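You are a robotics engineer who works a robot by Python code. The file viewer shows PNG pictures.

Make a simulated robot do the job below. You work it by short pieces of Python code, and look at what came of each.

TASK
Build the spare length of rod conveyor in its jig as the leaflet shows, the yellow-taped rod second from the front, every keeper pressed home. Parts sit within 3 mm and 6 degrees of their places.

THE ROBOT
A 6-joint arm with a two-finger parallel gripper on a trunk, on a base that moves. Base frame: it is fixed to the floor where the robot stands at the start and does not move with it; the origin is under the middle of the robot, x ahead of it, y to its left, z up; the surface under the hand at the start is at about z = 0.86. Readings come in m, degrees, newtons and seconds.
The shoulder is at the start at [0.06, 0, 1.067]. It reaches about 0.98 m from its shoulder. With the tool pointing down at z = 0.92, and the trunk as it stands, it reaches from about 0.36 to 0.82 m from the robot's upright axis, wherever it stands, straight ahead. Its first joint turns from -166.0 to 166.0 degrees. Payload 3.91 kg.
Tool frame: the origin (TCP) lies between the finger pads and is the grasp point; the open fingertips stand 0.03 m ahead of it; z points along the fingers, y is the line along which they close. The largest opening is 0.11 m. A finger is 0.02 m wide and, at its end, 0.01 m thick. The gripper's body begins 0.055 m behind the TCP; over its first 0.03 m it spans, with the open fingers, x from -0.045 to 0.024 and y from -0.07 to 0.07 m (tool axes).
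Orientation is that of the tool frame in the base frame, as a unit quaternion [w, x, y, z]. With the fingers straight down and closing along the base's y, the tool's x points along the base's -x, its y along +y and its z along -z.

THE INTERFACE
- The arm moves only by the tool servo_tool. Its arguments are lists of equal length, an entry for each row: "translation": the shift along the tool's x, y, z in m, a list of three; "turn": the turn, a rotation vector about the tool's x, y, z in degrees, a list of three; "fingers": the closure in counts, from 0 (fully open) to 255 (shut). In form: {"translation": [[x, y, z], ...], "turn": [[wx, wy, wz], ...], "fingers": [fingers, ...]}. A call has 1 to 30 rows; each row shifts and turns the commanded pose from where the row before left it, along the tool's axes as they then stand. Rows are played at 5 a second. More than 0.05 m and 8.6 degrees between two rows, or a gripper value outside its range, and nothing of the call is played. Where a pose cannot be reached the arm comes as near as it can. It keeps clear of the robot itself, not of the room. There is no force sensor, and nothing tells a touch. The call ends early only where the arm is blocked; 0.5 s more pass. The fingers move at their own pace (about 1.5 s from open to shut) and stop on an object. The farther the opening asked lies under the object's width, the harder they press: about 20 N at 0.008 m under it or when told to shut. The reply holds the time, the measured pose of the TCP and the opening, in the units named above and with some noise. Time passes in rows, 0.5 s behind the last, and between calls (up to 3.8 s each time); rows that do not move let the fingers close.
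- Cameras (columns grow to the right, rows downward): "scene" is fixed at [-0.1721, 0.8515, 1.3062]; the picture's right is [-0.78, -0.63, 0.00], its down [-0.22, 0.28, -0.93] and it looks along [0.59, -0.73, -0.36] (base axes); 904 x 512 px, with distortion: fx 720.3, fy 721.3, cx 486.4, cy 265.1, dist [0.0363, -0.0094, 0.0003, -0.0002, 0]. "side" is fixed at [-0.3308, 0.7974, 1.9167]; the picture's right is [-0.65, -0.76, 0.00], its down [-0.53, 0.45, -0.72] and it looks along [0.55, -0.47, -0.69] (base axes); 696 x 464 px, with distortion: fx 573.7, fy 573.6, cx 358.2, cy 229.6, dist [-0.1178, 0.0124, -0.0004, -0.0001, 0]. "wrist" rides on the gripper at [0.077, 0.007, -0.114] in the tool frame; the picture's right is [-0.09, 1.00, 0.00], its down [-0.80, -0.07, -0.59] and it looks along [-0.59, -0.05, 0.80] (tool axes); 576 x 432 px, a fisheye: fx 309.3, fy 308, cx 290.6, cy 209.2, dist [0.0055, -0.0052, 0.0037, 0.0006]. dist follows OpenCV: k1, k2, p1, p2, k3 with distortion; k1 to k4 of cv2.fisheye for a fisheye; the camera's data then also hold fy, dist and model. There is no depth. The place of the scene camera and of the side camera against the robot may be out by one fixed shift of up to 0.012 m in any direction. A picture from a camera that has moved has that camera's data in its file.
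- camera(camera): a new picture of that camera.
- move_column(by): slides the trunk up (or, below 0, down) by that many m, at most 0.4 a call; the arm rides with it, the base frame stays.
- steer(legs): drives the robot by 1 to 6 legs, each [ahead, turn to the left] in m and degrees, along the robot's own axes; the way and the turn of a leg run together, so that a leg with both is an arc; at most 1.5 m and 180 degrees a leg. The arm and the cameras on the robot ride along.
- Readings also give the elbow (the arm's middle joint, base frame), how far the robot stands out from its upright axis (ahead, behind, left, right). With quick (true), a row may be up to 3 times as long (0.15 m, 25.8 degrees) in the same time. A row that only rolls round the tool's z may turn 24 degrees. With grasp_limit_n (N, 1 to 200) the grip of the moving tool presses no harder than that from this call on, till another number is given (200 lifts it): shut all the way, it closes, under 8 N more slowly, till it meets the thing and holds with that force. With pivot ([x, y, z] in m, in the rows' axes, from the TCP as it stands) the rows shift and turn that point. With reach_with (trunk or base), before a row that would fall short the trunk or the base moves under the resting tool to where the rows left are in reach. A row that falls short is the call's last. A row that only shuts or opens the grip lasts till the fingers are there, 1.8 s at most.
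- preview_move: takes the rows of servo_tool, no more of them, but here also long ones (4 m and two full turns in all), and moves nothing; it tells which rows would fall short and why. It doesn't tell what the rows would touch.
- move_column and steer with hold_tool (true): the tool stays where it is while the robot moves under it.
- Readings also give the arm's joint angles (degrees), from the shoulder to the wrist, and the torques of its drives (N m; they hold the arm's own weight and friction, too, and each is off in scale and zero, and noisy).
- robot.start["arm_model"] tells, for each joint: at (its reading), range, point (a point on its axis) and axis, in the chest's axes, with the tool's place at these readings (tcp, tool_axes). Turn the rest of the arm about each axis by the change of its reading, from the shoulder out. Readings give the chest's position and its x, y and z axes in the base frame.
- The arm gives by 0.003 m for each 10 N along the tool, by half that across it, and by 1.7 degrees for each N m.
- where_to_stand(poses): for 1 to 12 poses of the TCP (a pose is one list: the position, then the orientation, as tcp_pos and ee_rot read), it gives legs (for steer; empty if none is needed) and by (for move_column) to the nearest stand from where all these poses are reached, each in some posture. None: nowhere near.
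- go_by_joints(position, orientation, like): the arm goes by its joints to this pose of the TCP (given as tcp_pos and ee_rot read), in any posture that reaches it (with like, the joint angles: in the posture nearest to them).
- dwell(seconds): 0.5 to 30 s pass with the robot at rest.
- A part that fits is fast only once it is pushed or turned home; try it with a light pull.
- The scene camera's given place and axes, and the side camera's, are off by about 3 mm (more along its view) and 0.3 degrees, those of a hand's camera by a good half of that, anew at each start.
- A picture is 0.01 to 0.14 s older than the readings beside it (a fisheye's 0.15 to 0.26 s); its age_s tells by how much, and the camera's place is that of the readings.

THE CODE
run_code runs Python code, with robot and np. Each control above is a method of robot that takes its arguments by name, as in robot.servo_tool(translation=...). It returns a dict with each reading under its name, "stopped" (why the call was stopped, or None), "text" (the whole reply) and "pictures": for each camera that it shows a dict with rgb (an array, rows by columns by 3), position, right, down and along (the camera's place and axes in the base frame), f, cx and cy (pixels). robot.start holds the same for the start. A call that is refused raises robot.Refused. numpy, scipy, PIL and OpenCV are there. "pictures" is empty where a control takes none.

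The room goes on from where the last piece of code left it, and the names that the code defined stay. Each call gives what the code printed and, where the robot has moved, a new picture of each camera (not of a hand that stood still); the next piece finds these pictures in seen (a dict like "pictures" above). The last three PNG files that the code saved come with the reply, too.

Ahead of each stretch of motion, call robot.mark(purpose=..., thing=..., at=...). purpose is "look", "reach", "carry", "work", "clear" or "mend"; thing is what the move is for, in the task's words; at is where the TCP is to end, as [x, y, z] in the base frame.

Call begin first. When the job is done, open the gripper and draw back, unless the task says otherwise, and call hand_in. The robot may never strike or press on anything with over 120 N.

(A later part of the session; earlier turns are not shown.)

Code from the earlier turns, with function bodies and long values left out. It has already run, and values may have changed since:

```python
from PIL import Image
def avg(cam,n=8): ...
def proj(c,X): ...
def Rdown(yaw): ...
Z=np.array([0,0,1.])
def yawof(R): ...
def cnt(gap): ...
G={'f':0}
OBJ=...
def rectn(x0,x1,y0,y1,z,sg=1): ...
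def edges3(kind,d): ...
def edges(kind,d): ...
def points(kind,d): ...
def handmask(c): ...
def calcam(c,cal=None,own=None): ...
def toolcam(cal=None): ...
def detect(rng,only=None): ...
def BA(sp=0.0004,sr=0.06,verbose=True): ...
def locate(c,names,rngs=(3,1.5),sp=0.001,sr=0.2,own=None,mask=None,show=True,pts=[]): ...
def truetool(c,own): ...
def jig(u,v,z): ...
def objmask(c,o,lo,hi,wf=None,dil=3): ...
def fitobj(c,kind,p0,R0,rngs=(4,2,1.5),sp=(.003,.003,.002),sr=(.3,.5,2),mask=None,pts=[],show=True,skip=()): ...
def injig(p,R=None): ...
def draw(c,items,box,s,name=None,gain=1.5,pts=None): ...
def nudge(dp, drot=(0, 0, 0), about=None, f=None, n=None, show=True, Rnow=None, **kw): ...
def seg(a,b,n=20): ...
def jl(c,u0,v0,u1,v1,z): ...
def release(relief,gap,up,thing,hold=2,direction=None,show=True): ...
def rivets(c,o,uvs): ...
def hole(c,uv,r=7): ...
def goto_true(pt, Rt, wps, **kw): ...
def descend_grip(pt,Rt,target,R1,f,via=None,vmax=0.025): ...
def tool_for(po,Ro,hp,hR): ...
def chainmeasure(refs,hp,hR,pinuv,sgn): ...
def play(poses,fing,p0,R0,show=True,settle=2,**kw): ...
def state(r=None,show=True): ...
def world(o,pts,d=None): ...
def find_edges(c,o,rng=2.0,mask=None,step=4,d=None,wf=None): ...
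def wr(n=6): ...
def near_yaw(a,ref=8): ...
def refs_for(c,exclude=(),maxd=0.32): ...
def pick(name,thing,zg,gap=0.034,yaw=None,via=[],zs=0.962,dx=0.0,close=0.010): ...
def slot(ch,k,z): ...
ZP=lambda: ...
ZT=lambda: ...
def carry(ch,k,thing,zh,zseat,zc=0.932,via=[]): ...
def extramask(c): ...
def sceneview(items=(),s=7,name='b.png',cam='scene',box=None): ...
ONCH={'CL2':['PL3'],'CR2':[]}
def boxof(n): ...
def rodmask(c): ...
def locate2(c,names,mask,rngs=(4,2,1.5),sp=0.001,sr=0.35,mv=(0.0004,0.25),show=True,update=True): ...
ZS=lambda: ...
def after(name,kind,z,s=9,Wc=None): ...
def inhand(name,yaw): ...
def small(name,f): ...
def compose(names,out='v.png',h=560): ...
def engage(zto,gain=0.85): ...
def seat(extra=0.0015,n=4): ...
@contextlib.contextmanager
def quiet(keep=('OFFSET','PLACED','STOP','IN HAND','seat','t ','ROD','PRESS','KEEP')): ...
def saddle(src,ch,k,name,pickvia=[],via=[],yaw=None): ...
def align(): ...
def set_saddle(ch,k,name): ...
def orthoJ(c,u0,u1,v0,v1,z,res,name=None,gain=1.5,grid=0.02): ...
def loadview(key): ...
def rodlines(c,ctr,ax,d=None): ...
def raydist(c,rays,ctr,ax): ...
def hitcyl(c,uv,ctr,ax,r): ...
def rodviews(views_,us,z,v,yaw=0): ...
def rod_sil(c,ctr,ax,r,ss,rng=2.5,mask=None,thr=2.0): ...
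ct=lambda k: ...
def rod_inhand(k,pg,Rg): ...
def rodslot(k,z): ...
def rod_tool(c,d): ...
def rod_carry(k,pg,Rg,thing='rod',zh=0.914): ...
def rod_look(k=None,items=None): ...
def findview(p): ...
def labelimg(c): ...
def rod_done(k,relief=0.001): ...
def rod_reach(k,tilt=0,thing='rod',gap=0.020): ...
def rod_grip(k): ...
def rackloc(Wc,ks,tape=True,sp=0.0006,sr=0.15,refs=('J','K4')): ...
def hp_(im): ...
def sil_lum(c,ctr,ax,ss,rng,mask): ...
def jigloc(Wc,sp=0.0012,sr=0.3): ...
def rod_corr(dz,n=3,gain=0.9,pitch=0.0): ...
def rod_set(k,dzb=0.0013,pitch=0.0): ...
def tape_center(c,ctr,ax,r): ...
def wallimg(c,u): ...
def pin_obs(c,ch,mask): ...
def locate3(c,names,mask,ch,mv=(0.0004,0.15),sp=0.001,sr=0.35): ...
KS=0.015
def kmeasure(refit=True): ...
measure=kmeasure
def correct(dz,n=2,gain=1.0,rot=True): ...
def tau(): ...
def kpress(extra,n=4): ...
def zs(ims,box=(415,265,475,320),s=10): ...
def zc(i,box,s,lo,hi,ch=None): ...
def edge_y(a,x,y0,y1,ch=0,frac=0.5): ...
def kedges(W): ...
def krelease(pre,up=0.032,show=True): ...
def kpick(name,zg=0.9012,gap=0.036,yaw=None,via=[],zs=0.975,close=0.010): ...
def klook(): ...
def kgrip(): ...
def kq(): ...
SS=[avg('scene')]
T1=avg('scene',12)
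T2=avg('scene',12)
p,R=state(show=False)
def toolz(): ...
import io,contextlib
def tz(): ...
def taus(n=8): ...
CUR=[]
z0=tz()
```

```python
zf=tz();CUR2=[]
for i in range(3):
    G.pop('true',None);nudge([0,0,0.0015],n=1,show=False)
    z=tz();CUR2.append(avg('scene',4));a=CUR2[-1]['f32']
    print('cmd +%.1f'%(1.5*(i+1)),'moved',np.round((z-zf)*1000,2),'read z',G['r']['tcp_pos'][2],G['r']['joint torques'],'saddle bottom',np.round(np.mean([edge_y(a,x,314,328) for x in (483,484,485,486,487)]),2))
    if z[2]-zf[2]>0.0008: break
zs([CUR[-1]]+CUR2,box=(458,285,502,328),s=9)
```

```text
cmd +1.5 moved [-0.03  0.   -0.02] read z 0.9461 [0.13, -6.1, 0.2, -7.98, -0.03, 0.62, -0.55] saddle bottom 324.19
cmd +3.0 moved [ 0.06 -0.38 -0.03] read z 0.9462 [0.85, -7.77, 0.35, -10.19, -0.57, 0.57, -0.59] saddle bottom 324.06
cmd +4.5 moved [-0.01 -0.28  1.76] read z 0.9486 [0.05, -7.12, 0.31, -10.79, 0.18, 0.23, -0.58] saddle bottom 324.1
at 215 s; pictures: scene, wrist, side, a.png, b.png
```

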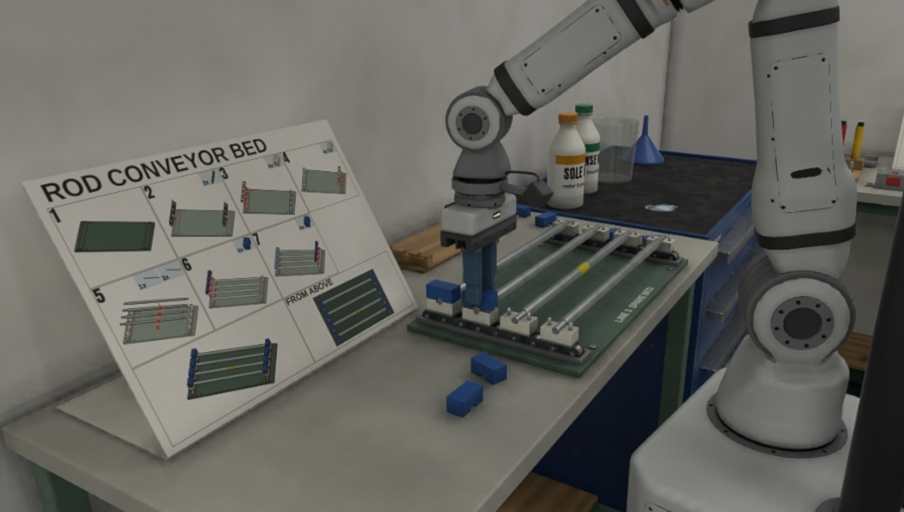

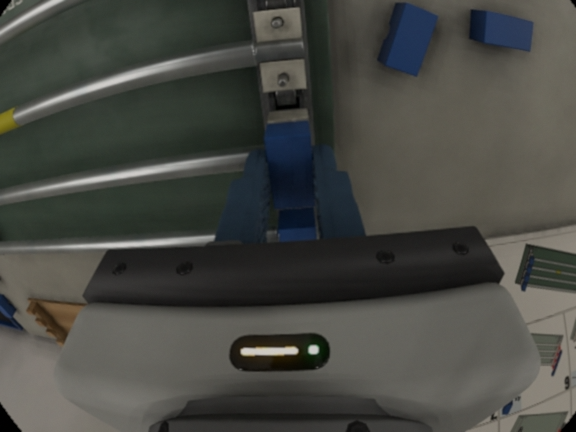

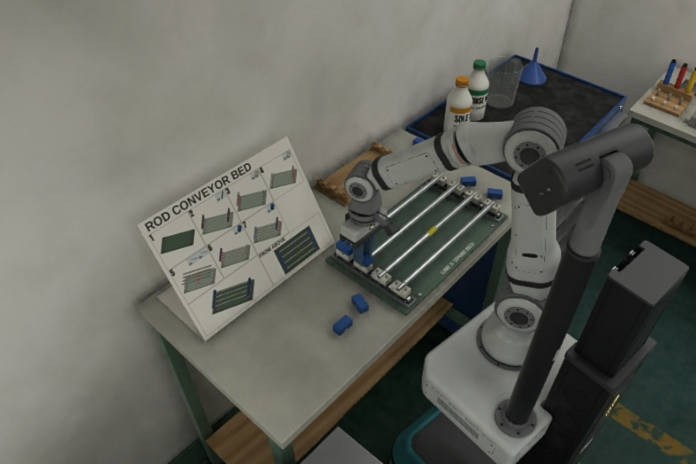

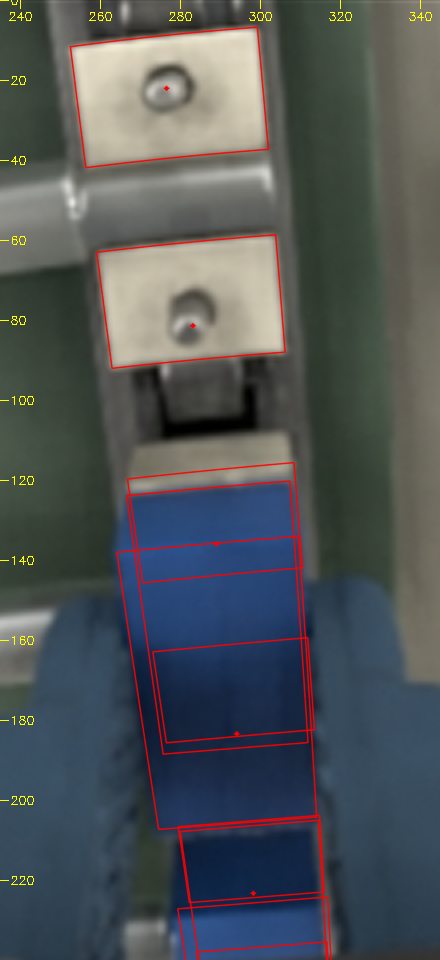

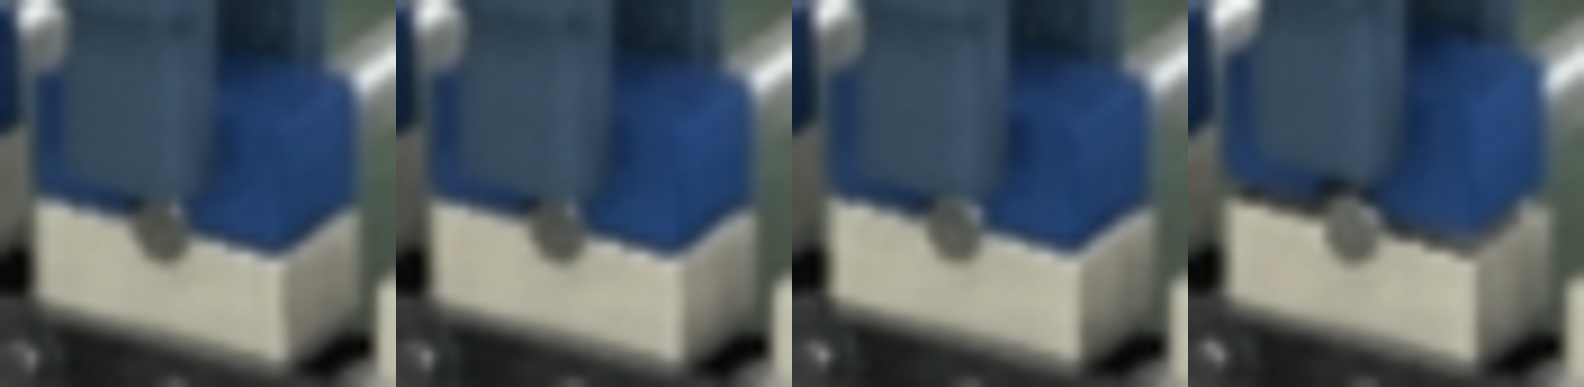

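```python
ZC=0.9563   # tool height with shut fingertips on a seated keeper
def khome(down=None,press=0.0175,mark=True):
    e,Rs=G['e'],G['Rs'];p,R=G.pop('true');ch,k=G['slot']
    down=(e[2]-KS-0.0014+0.0012) if down is None else down
    ps=p+Rs@[-e[0]*0.4,-e[1]*0.4,0]-Z*down
    pk=slot(ch,k,0)[0];top=np.r_[pk[:2],ZC];R1=Rdown(yawof(R))
    n=2 if down>0.003 else 1
    play([(p+(ps-p)*t,R) for t in np.arange(1,n+1)/n]+[(ps,R)]*2,[G['f']]*(n+1)+[cnt(0.030)],p,R,settle=0,show=False)
    if mark: robot.mark(purpose='work',thing='keeper',at=[float(x) for x in top])
    hi=top+Z*0.0045
    poses=[(np.r_[ps[:2],(ps[2]+hi[2])/2+0.001],R),(hi,R1),(hi,R1),(hi,R1)]+[(top-Z*d,R1) for d in (0.001,0.007,0.013,press)]+[(top-Z*press,R1)]*2
    fing=[cnt(0.030)]*3+[255]*(len(poses)-3)
    play(poses,fing,ps,R,settle=2)
    G['pre']=press
    name='Q'+ch[1]+str(k);OBJ[name]=['K',pk[0],pk[1],OBJ[ch][3],ZS()+0.016]
    if name not in ONCH[ch]: ONCH[ch].append(name)
    sceneview([],s=9)
G['true']=(tz(),G['true'][1])
khome(down=0.0035)
```

```text
t 219.2 stopped None tcp [0.3737, 0.1734, 0.9577] yaw 7.91 tilt [0.23 0.02] gap 0.0 
  q [-27.1, 3.3, 0.0, 122.2, -0.2, 54.5, 19.4] tau [0.32, 7.56, 0.23, 6.64, 0.34, -0.4, -0.59]
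  rows 12 err mm [-0.02 -0.61 18.9 ] deg [ 0.02 -0.23  0.15]
at 219 s; pictures: scene, wrist, side, a.png, b.png
```

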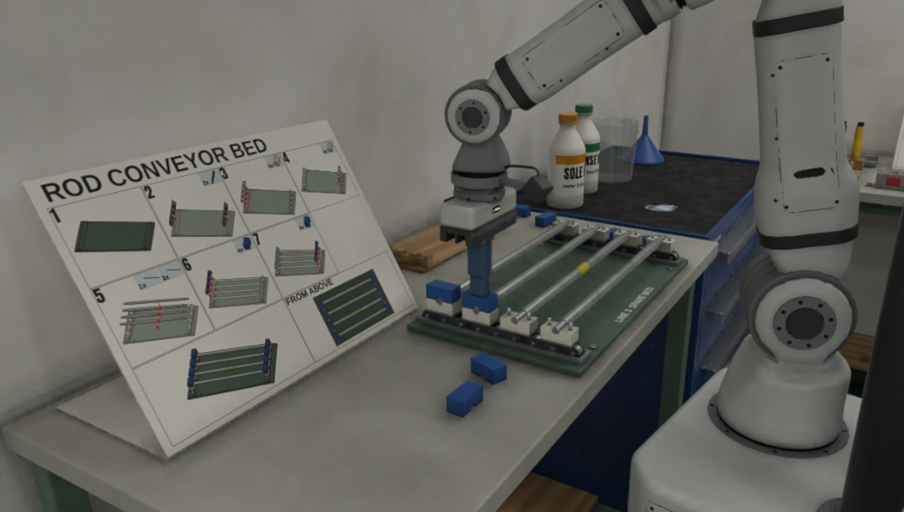

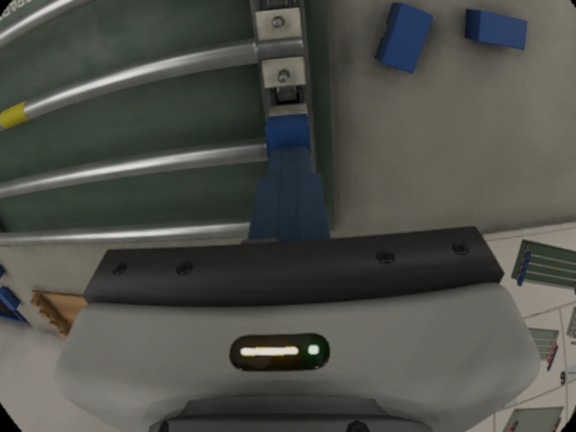

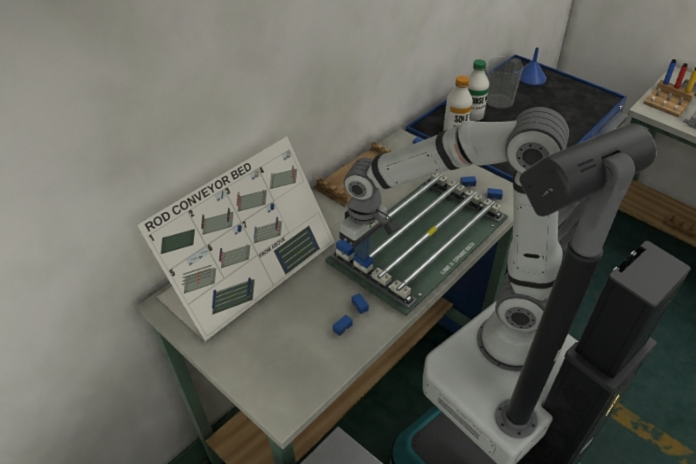

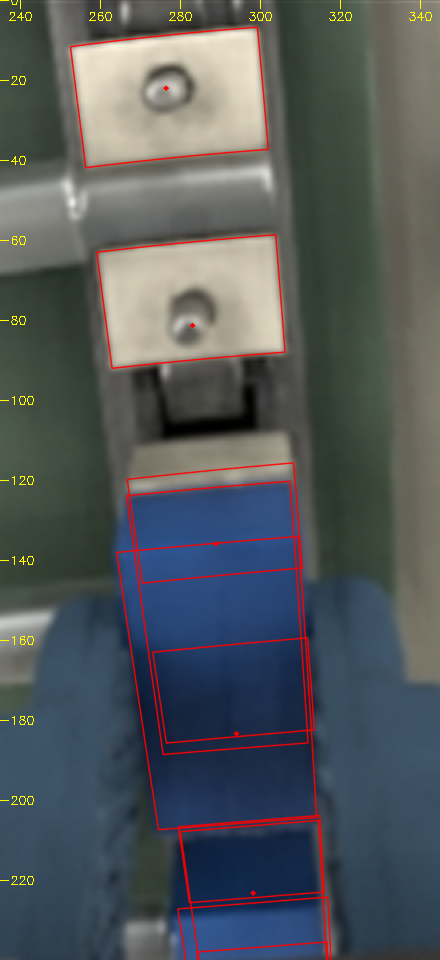

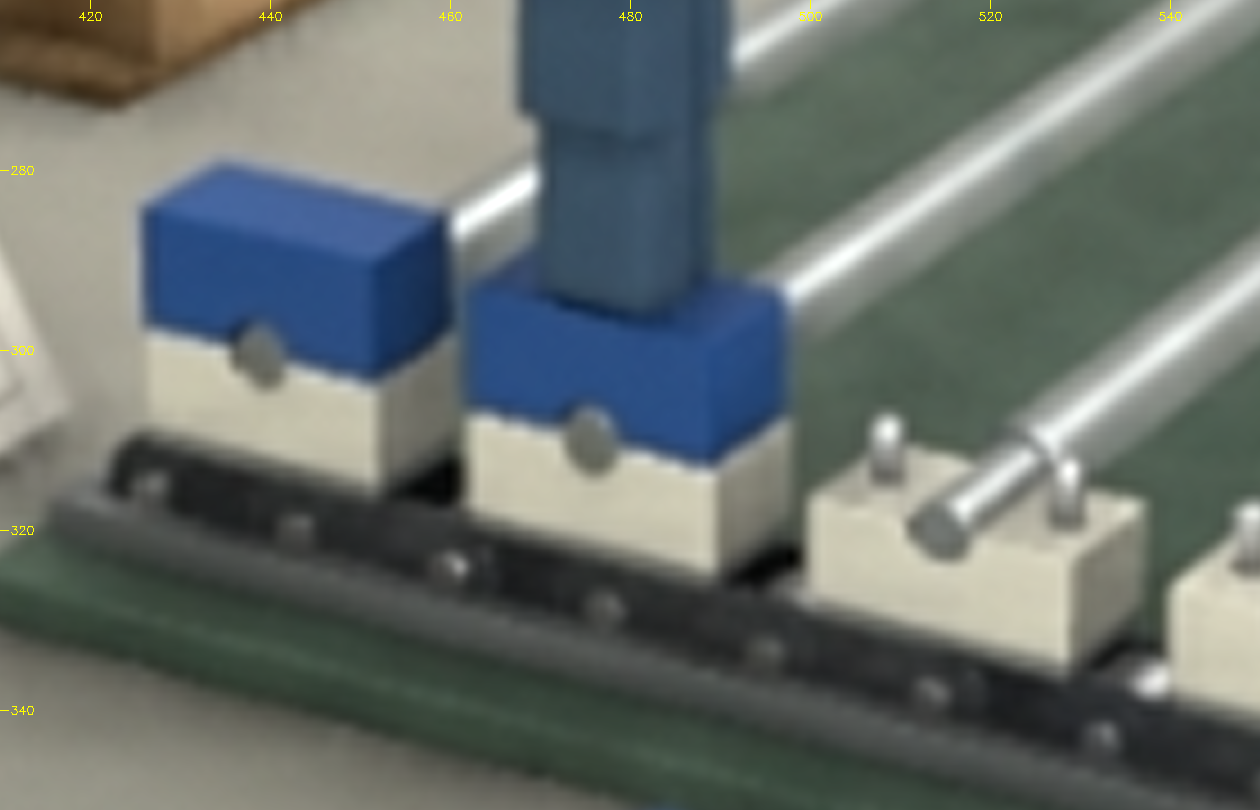

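```python
p,R=state(show=False)
p0=p-[0,0,0.018];pg=p-[0,0,0.0090]
robot.mark(purpose='reach',thing='keeper',at=[float(x) for x in pg])
up=p+[0,0,0.004]
poses=[(p-[0,0,0.008],R),(p+[0,0,0.001],R),(up,R),(up,R),(up,R),(pg+[0,0,0.008],R),(pg+[0,0,0.003],R),(pg,R),(pg,R),(pg,R)]
fing=[255,255,255,255]+[cnt(0.032)]*5+[cnt(0.010)]
play(poses,fing,p0,R)
def sig():
    I=avg('scene',6);a=I['f32']
    return I,np.array([np.mean([edge_y(a,x,int(312-(x-492)*0.64)-14,int(312-(x-492)*0.64)+4) for x in (491,492,493,494,495)]),np.mean([edge_y(a,x,314,328) for x in (483,484,485,486,487)]),np.mean([edge_y(a,x,305,318) for x in (445,446,447,448,449)])])
I0,s0=sig();print(s0);IM=[I0]
robot.mark(purpose='work',thing='keeper',at=[float(x) for x in pg+[0,0,0.001]])
pulled=0
for d in (0.0025,0.0012,0.0012,0.0012):
    nudge([0,0,d],n=1,show=False);pulled+=d
    I,s=sig();IM.append(I);print('pull %.1f'%(pulled*1000),np.round(s-s0,2),G['r']['tcp_pos'],G['r']['joint torques'])
    if np.min(s-s0)<-0.5: break
zs([IM[0],IM[-1]],box=(410,270,550,355),s=7)
```

```text
t 222.6 stopped None tcp [0.3721, 0.1732, 0.9486] yaw 7.80 tilt [-0.09 -0.35] gap 0.0218 
  q [-27.1, 3.7, 0.0, 123.0, -0.2, 53.6, 19.4] tau [-0.8, -7.21, 0.11, -11.45, 0.4, -0.08, -0.58]
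  rows 12 err mm [-1.6 -0.2 -0.1] deg [-0.37  0.32 -0.11]
[309.9006 324.1599 314.2399]
pull 2.5 [-0.1   0.04 -0.03] [0.372, 0.1736, 0.9487] [-1.16, -8.89, 0.04, -11.97, 0.73, 0.19, -0.52]
pull 3.7 [-0.05  0.02  0.01] [0.3719, 0.1737, 0.9487] [-1.29, -9.76, 0.04, -13.17, 1.0, 0.33, -0.52]
pull 4.9 [-2.12 -0.04  0.12] [0.3735, 0.1737, 0.9536] [-0.02, -8.12, 0.55, -10.87, 0.39, 0.15, -0.59]
at 225 s; pictures: scene, wrist, side, b.png
```

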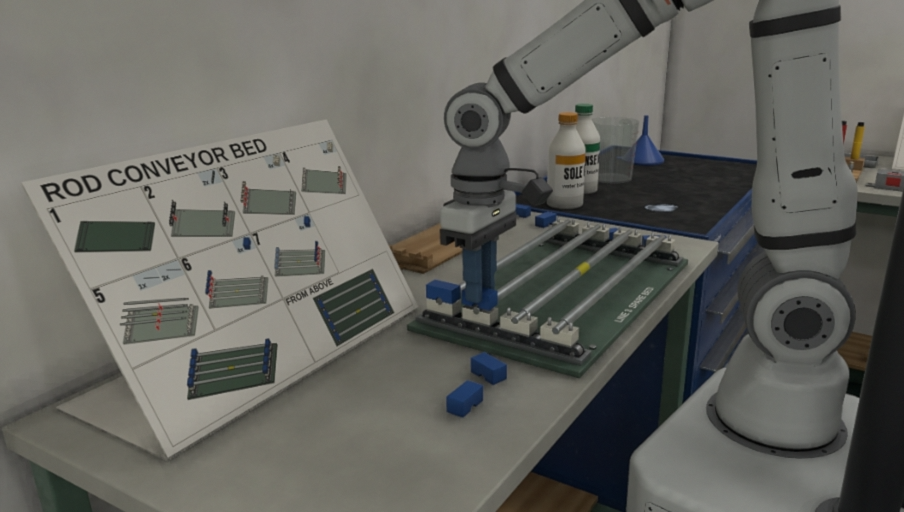

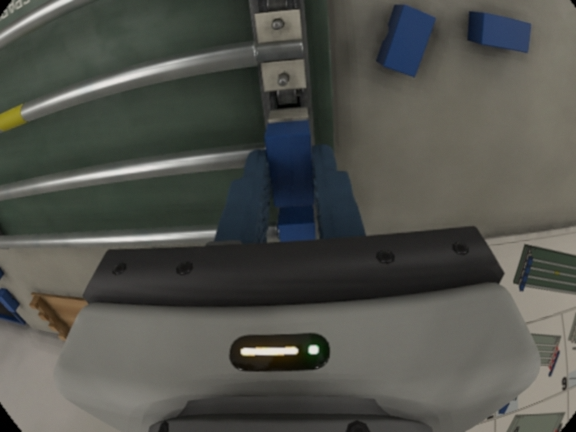

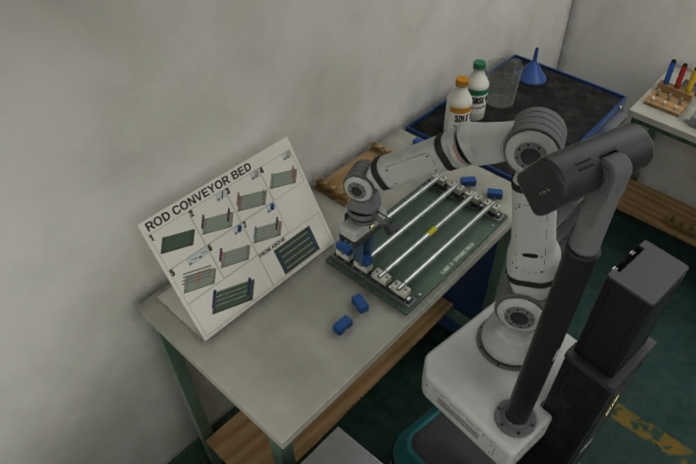

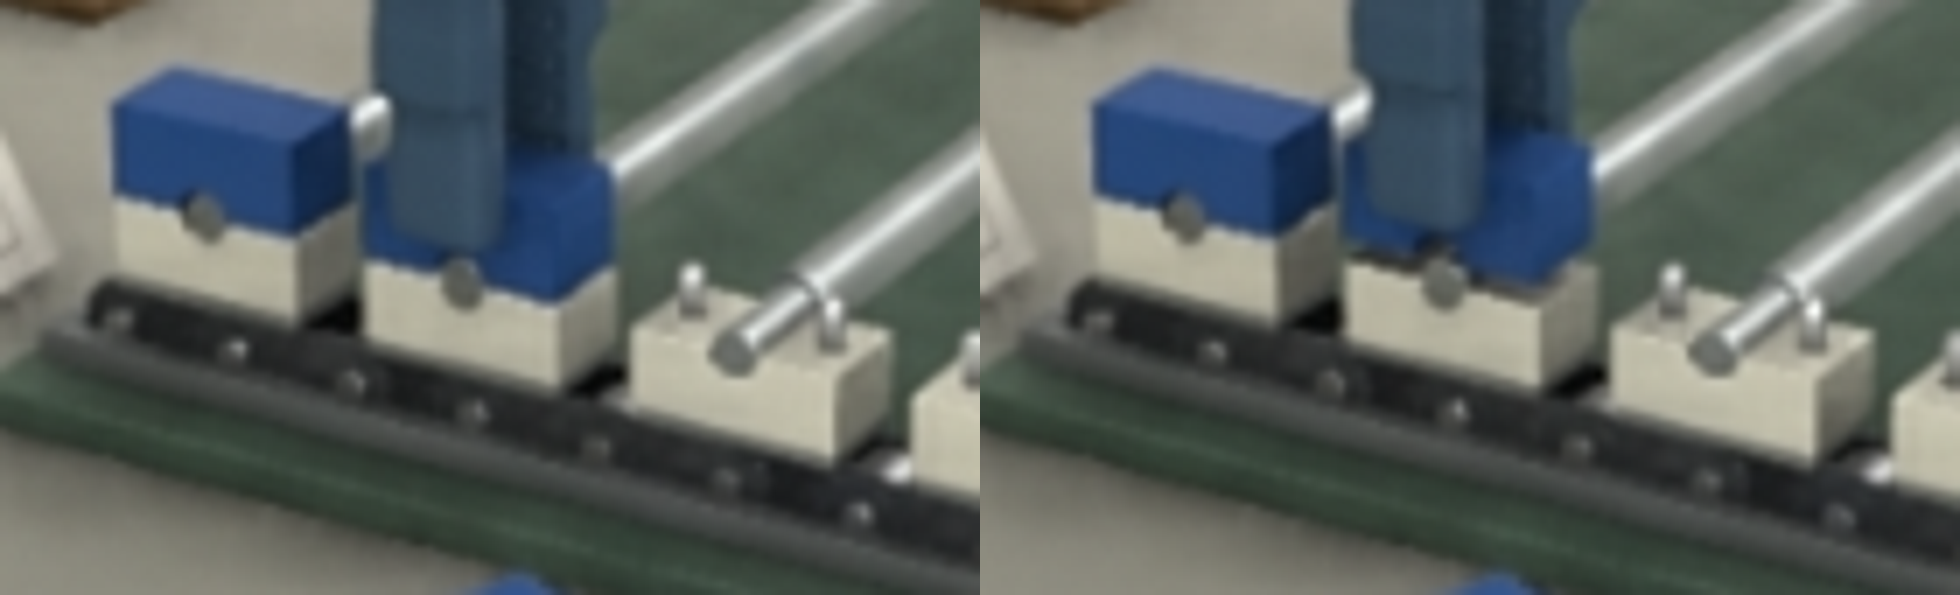

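```python
def strip(W):
    a=W['f32'];out=[]
    for x in range(278,301,2):
        v=a[92:128,x,0]
        b=a[92:128,x,2]-a[92:128,x,0]
        ib=np.argmax((b>15)&(np.arange(36)>12))+92       # start of the blue keeper
        seg=a[ib-17:ib-4,x,0];g=np.diff(seg);i=np.argmax(g);w=np.clip(g[max(i-2,0):i+3],0,None)
        out.append(ib-17+0.5+np.sum(w*np.arange(max(i-2,0),max(i-2,0)+len(w)))/w.sum())
    return np.array(out)
def kpush(D=None,over=0.011,mark=True):
    e,Rs=G['e'],G['Rs'];p,R=G.pop('true');z0=p[2]
    gapz=(e[2]-KS-0.0014) if D is None else D
    if mark: robot.mark(purpose='work',thing='keeper',at=[float(x) for x in p-Z*gapz])
    lat=Rs@[-e[0]*0.4,-e[1]*0.4,0] if D is None else np.zeros(3)
    tot=gapz+over
    poses=[(p+lat*min(1,2*t)-Z*tot*t,R) for t in (0.25,0.5,0.75,1,1)]
    play(poses,G['f'],p,R,show=False);t1=G['r']['joint torques']
    z1=tz()[2];lag=tot-(z0-z1);W1=G['Wc'];S1=avg('scene',4)
    print('PRESS moved %.2f of gap %.2f, preload %.1f mm'%((z0-z1)*1000,gapz*1000,lag*1000),'tau',t1,G['r']['stopped'])
    G.update(lag=lag,z1=z1,W1=W1,S1=S1)
def ktug(t=0.0023):
    G.pop('true',None);nudge([0,0,G['lag']+t],n=3,show=False)
    z2=tz()[2];W2=G['Wc'];S2=avg('scene',4)
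    print('TUG rose %.2f mm'%((z2-G['z1'])*1000),'saddle edge shift px %.2f'%np.median(strip(W2)-strip(G['W1'])),'tau',G['r']['joint torques'])
    G['lag']=-(t-(z2-G['z1']))
    c=calcam(S2);ch,k=G['slot'];u=proj(c,slot(ch,k,0.905)[0]).astype(int)
    A=[np.array(Image.fromarray(np.clip(i['f32'][u[1]-28:u[1]+28,u[0]-30:u[0]+30]*1.5,0,255).astype(np.uint8)).resize((480,448),Image.BICUBIC)) for i in (G['S1'],S2)]
    B=[np.array(Image.fromarray(np.clip(i['f32'][90:146,260:320]*1.7,0,255).astype(np.uint8)).resize((480,448),Image.BICUBIC)) for i in (G['W1'],W2)]
    Image.fromarray(np.hstack(A+B)).save('b.png')
    return z2-G['z1']
G['hp']=G['hp'].copy();tz();print(G['true'][0])
robot.mark(purpose='mend',thing='keeper',at=[float(x) for x in G['true'][0]-Z*0.0047])
kpush(D=0.0047,mark=False);ktug()
```

```text
[0.3719 0.1738 0.9524]
PRESS moved 6.07 of gap 4.70, preload 9.6 mm tau [-0.72, -0.42, -0.02, -3.31, 0.53, -0.38, -0.58] None
TUG rose 3.04 mm saddle edge shift px -1.82 tau [-0.58, -7.45, 0.15, -11.93, 0.57, -0.16, -0.57]
at 227 s; pictures: scene, wrist, side, a.png, b.png
```

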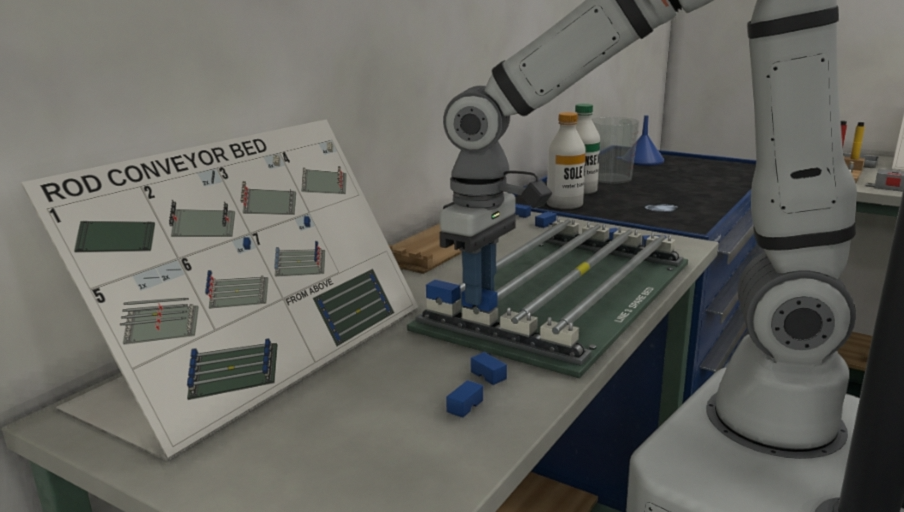

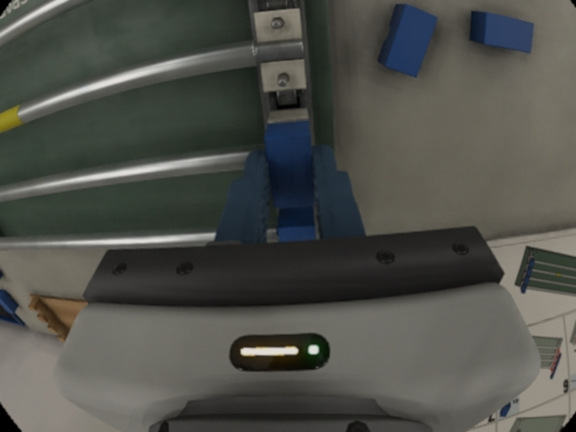

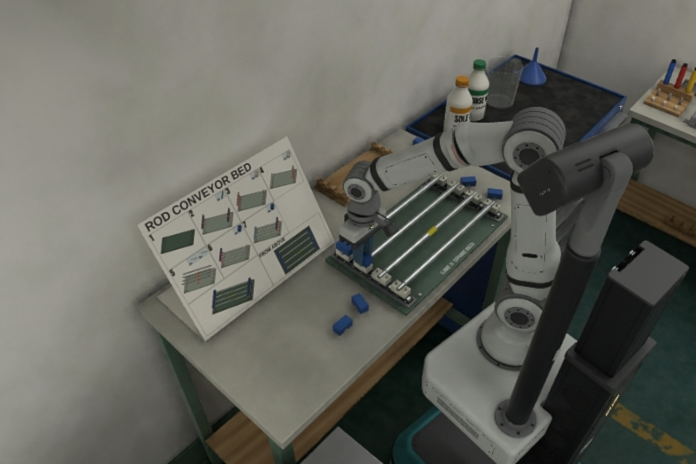

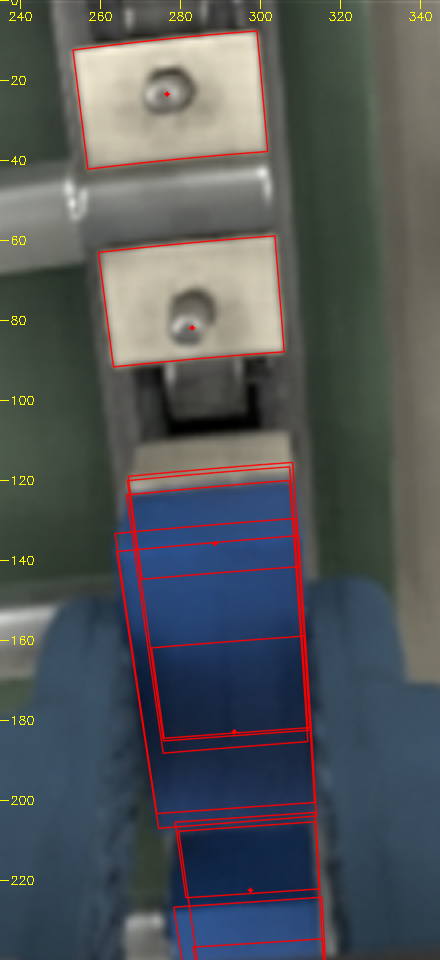

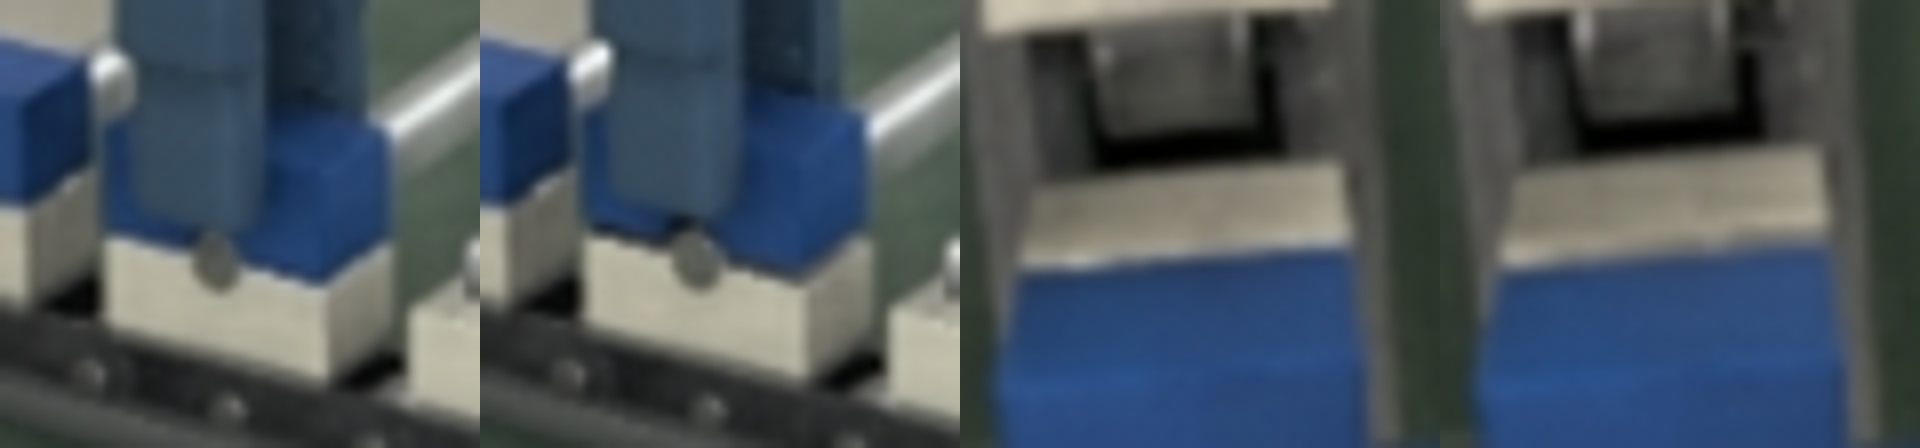

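```python
khome(down=0.004,mark=False)
```

```text
t 231.8 stopped None tcp [0.3736, 0.1727, 0.9561] yaw 7.91 tilt [0.2  0.47] gap 0.0 
  q [-26.8, 3.2, 0.0, 122.2, 0.4, 54.3, 18.7] tau [0.85, 6.16, 0.31, 5.48, -0.53, -0.45, -0.6]
  rows 12 err mm [-0.44 -1.73 17.3 ] deg [ 0.47 -0.2   0.  ]
at 232 s; pictures: scene, wrist, side, b.png
```

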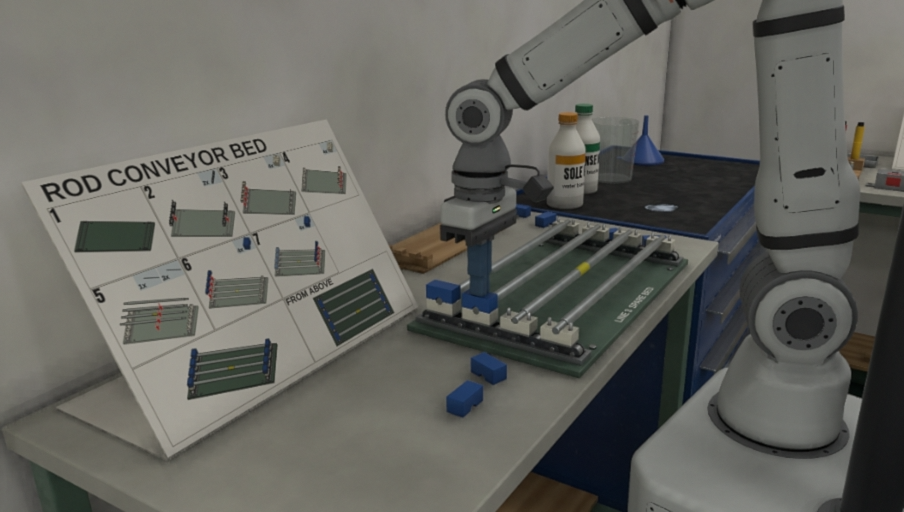

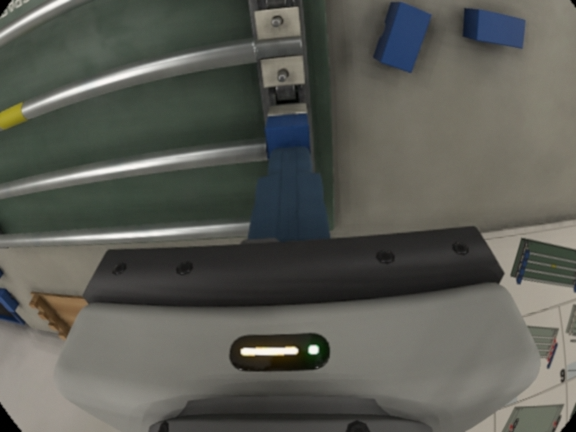

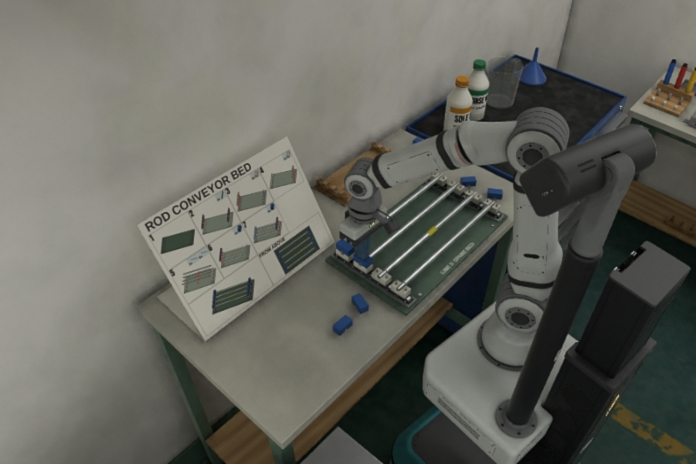

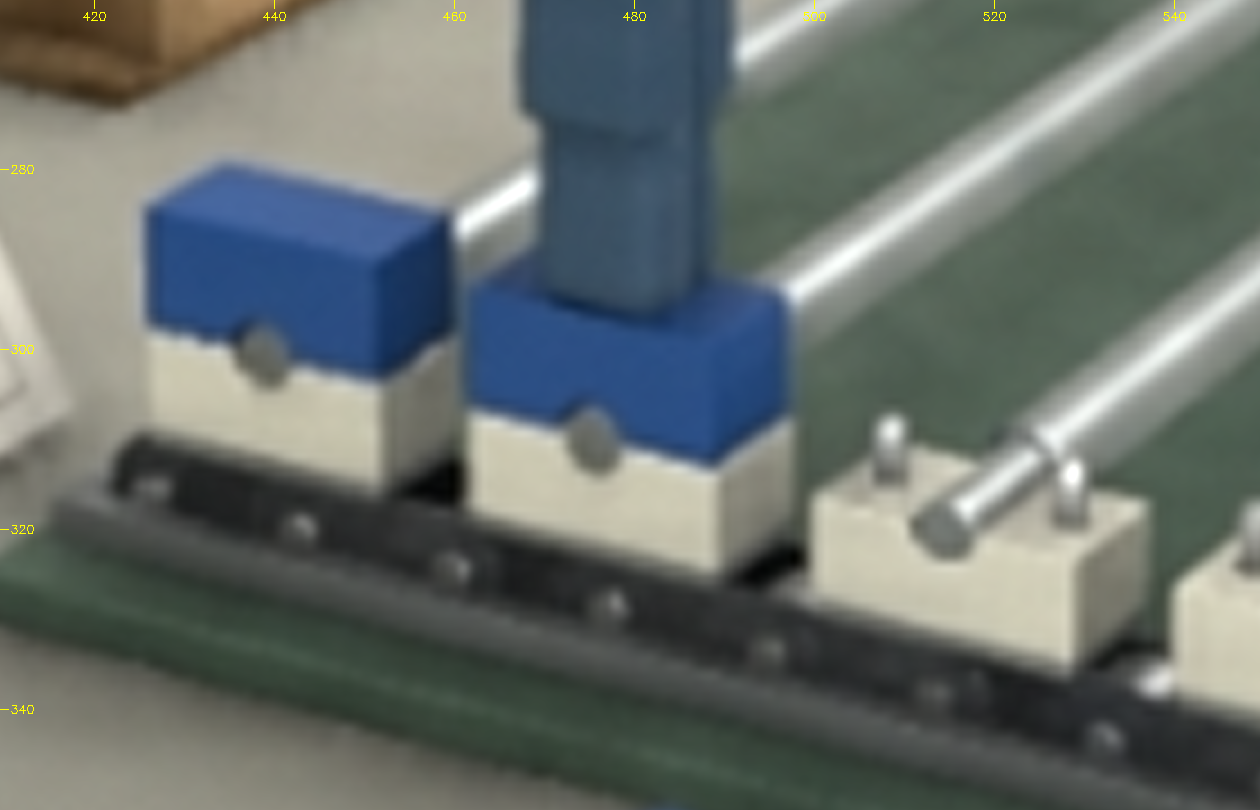

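```python
def kclear(up=0.028,f=None):
    p,R=state(show=False);pre=G['pre']
    robot.mark(purpose='clear',thing='keeper',at=[float(x) for x in p+Z*up])
    poses=[(p-Z*pre*0.5,R),(p+Z*0.001,R)]+[(p+Z*up*t,R) for t in (0.35,0.75,1.0)]
    f=cnt(0.036) if f is None else f
    play(poses,[255]*3+[f]*2,p-Z*pre,R,settle=2,show=False)
p,R=state(show=False);pre=0.0175;top=np.r_[slot('CL2',3,0)[0][:2],ZC];top+=np.r_[(p-slot('CL2',2,0)[0])[:2]*0,0]
robot.mark(purpose='work',thing='keeper',at=[float(x) for x in top])
R1=Rdown(yawof(R))
poses=[(p-Z*0.008,R),(p+Z*0.003,R),(p+(top-p)*0.08+Z*0.011,R1),(p+(top-p)*0.4+Z*0.014,R1),(p+(top-p)*0.78+Z*0.014,R1),(top+Z*0.011,R1),(top+Z*0.005,R1)]+[(top-Z*d,R1) for d in (0.001,0.007,0.013,0.018,0.018,0.018)]
play(poses,255,p-Z*pre,R);G['pre']=0.018
G['slot']=('CL2',3);sceneview([],s=9,name='c.png')
kclear();after('QL3','K',ZS()+0.016)
```

```text
t 234.9 stopped None tcp [0.4336, 0.184, 0.9573] yaw 7.68 tilt [0.23 0.02] gap 0.0 
  q [-24.7, 10.9, 0.0, 112.5, -0.1, 56.6, 17.0] tau [-0.18, 5.0, 0.2, 6.38, -0.08, 0.28, -0.62]
  rows 15 err mm [ 1.91  1.48 19.  ] deg [ 0.02 -0.23 -0.23]
located {'J': (31, 0.14), 'PL3': (2, 0.2), 'QL3': (41, 0.11), 'QL2': (40, 0.19)} 
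  own [ 0.31  0.82 -2.32] [-0.14 -0.02  0.05] sd [0.65 0.72 0.42] tool [0.4321 0.1837 0.9841] yaw 7.88 tilt [-0.12 -0.18]
  moved {'PL3': [-0.44, -0.06, 0.01], 'QL3': [0.27, -0.61, 0.25], 'QL2': [0.26, -0.69, -0.07]}
fit K n 56 med 0.11 pts [] d [ 0.18 -0.05 -0.35] [-0.01 -0.18  0.07]
PLACED [ 0.36 -0.69 -0.35] [-0.01 -0.18  0.33] chain [-0.0005  0.1967] 0.05
at 236 s; pictures: scene, wrist, side, c.png, a.png, b.png
```

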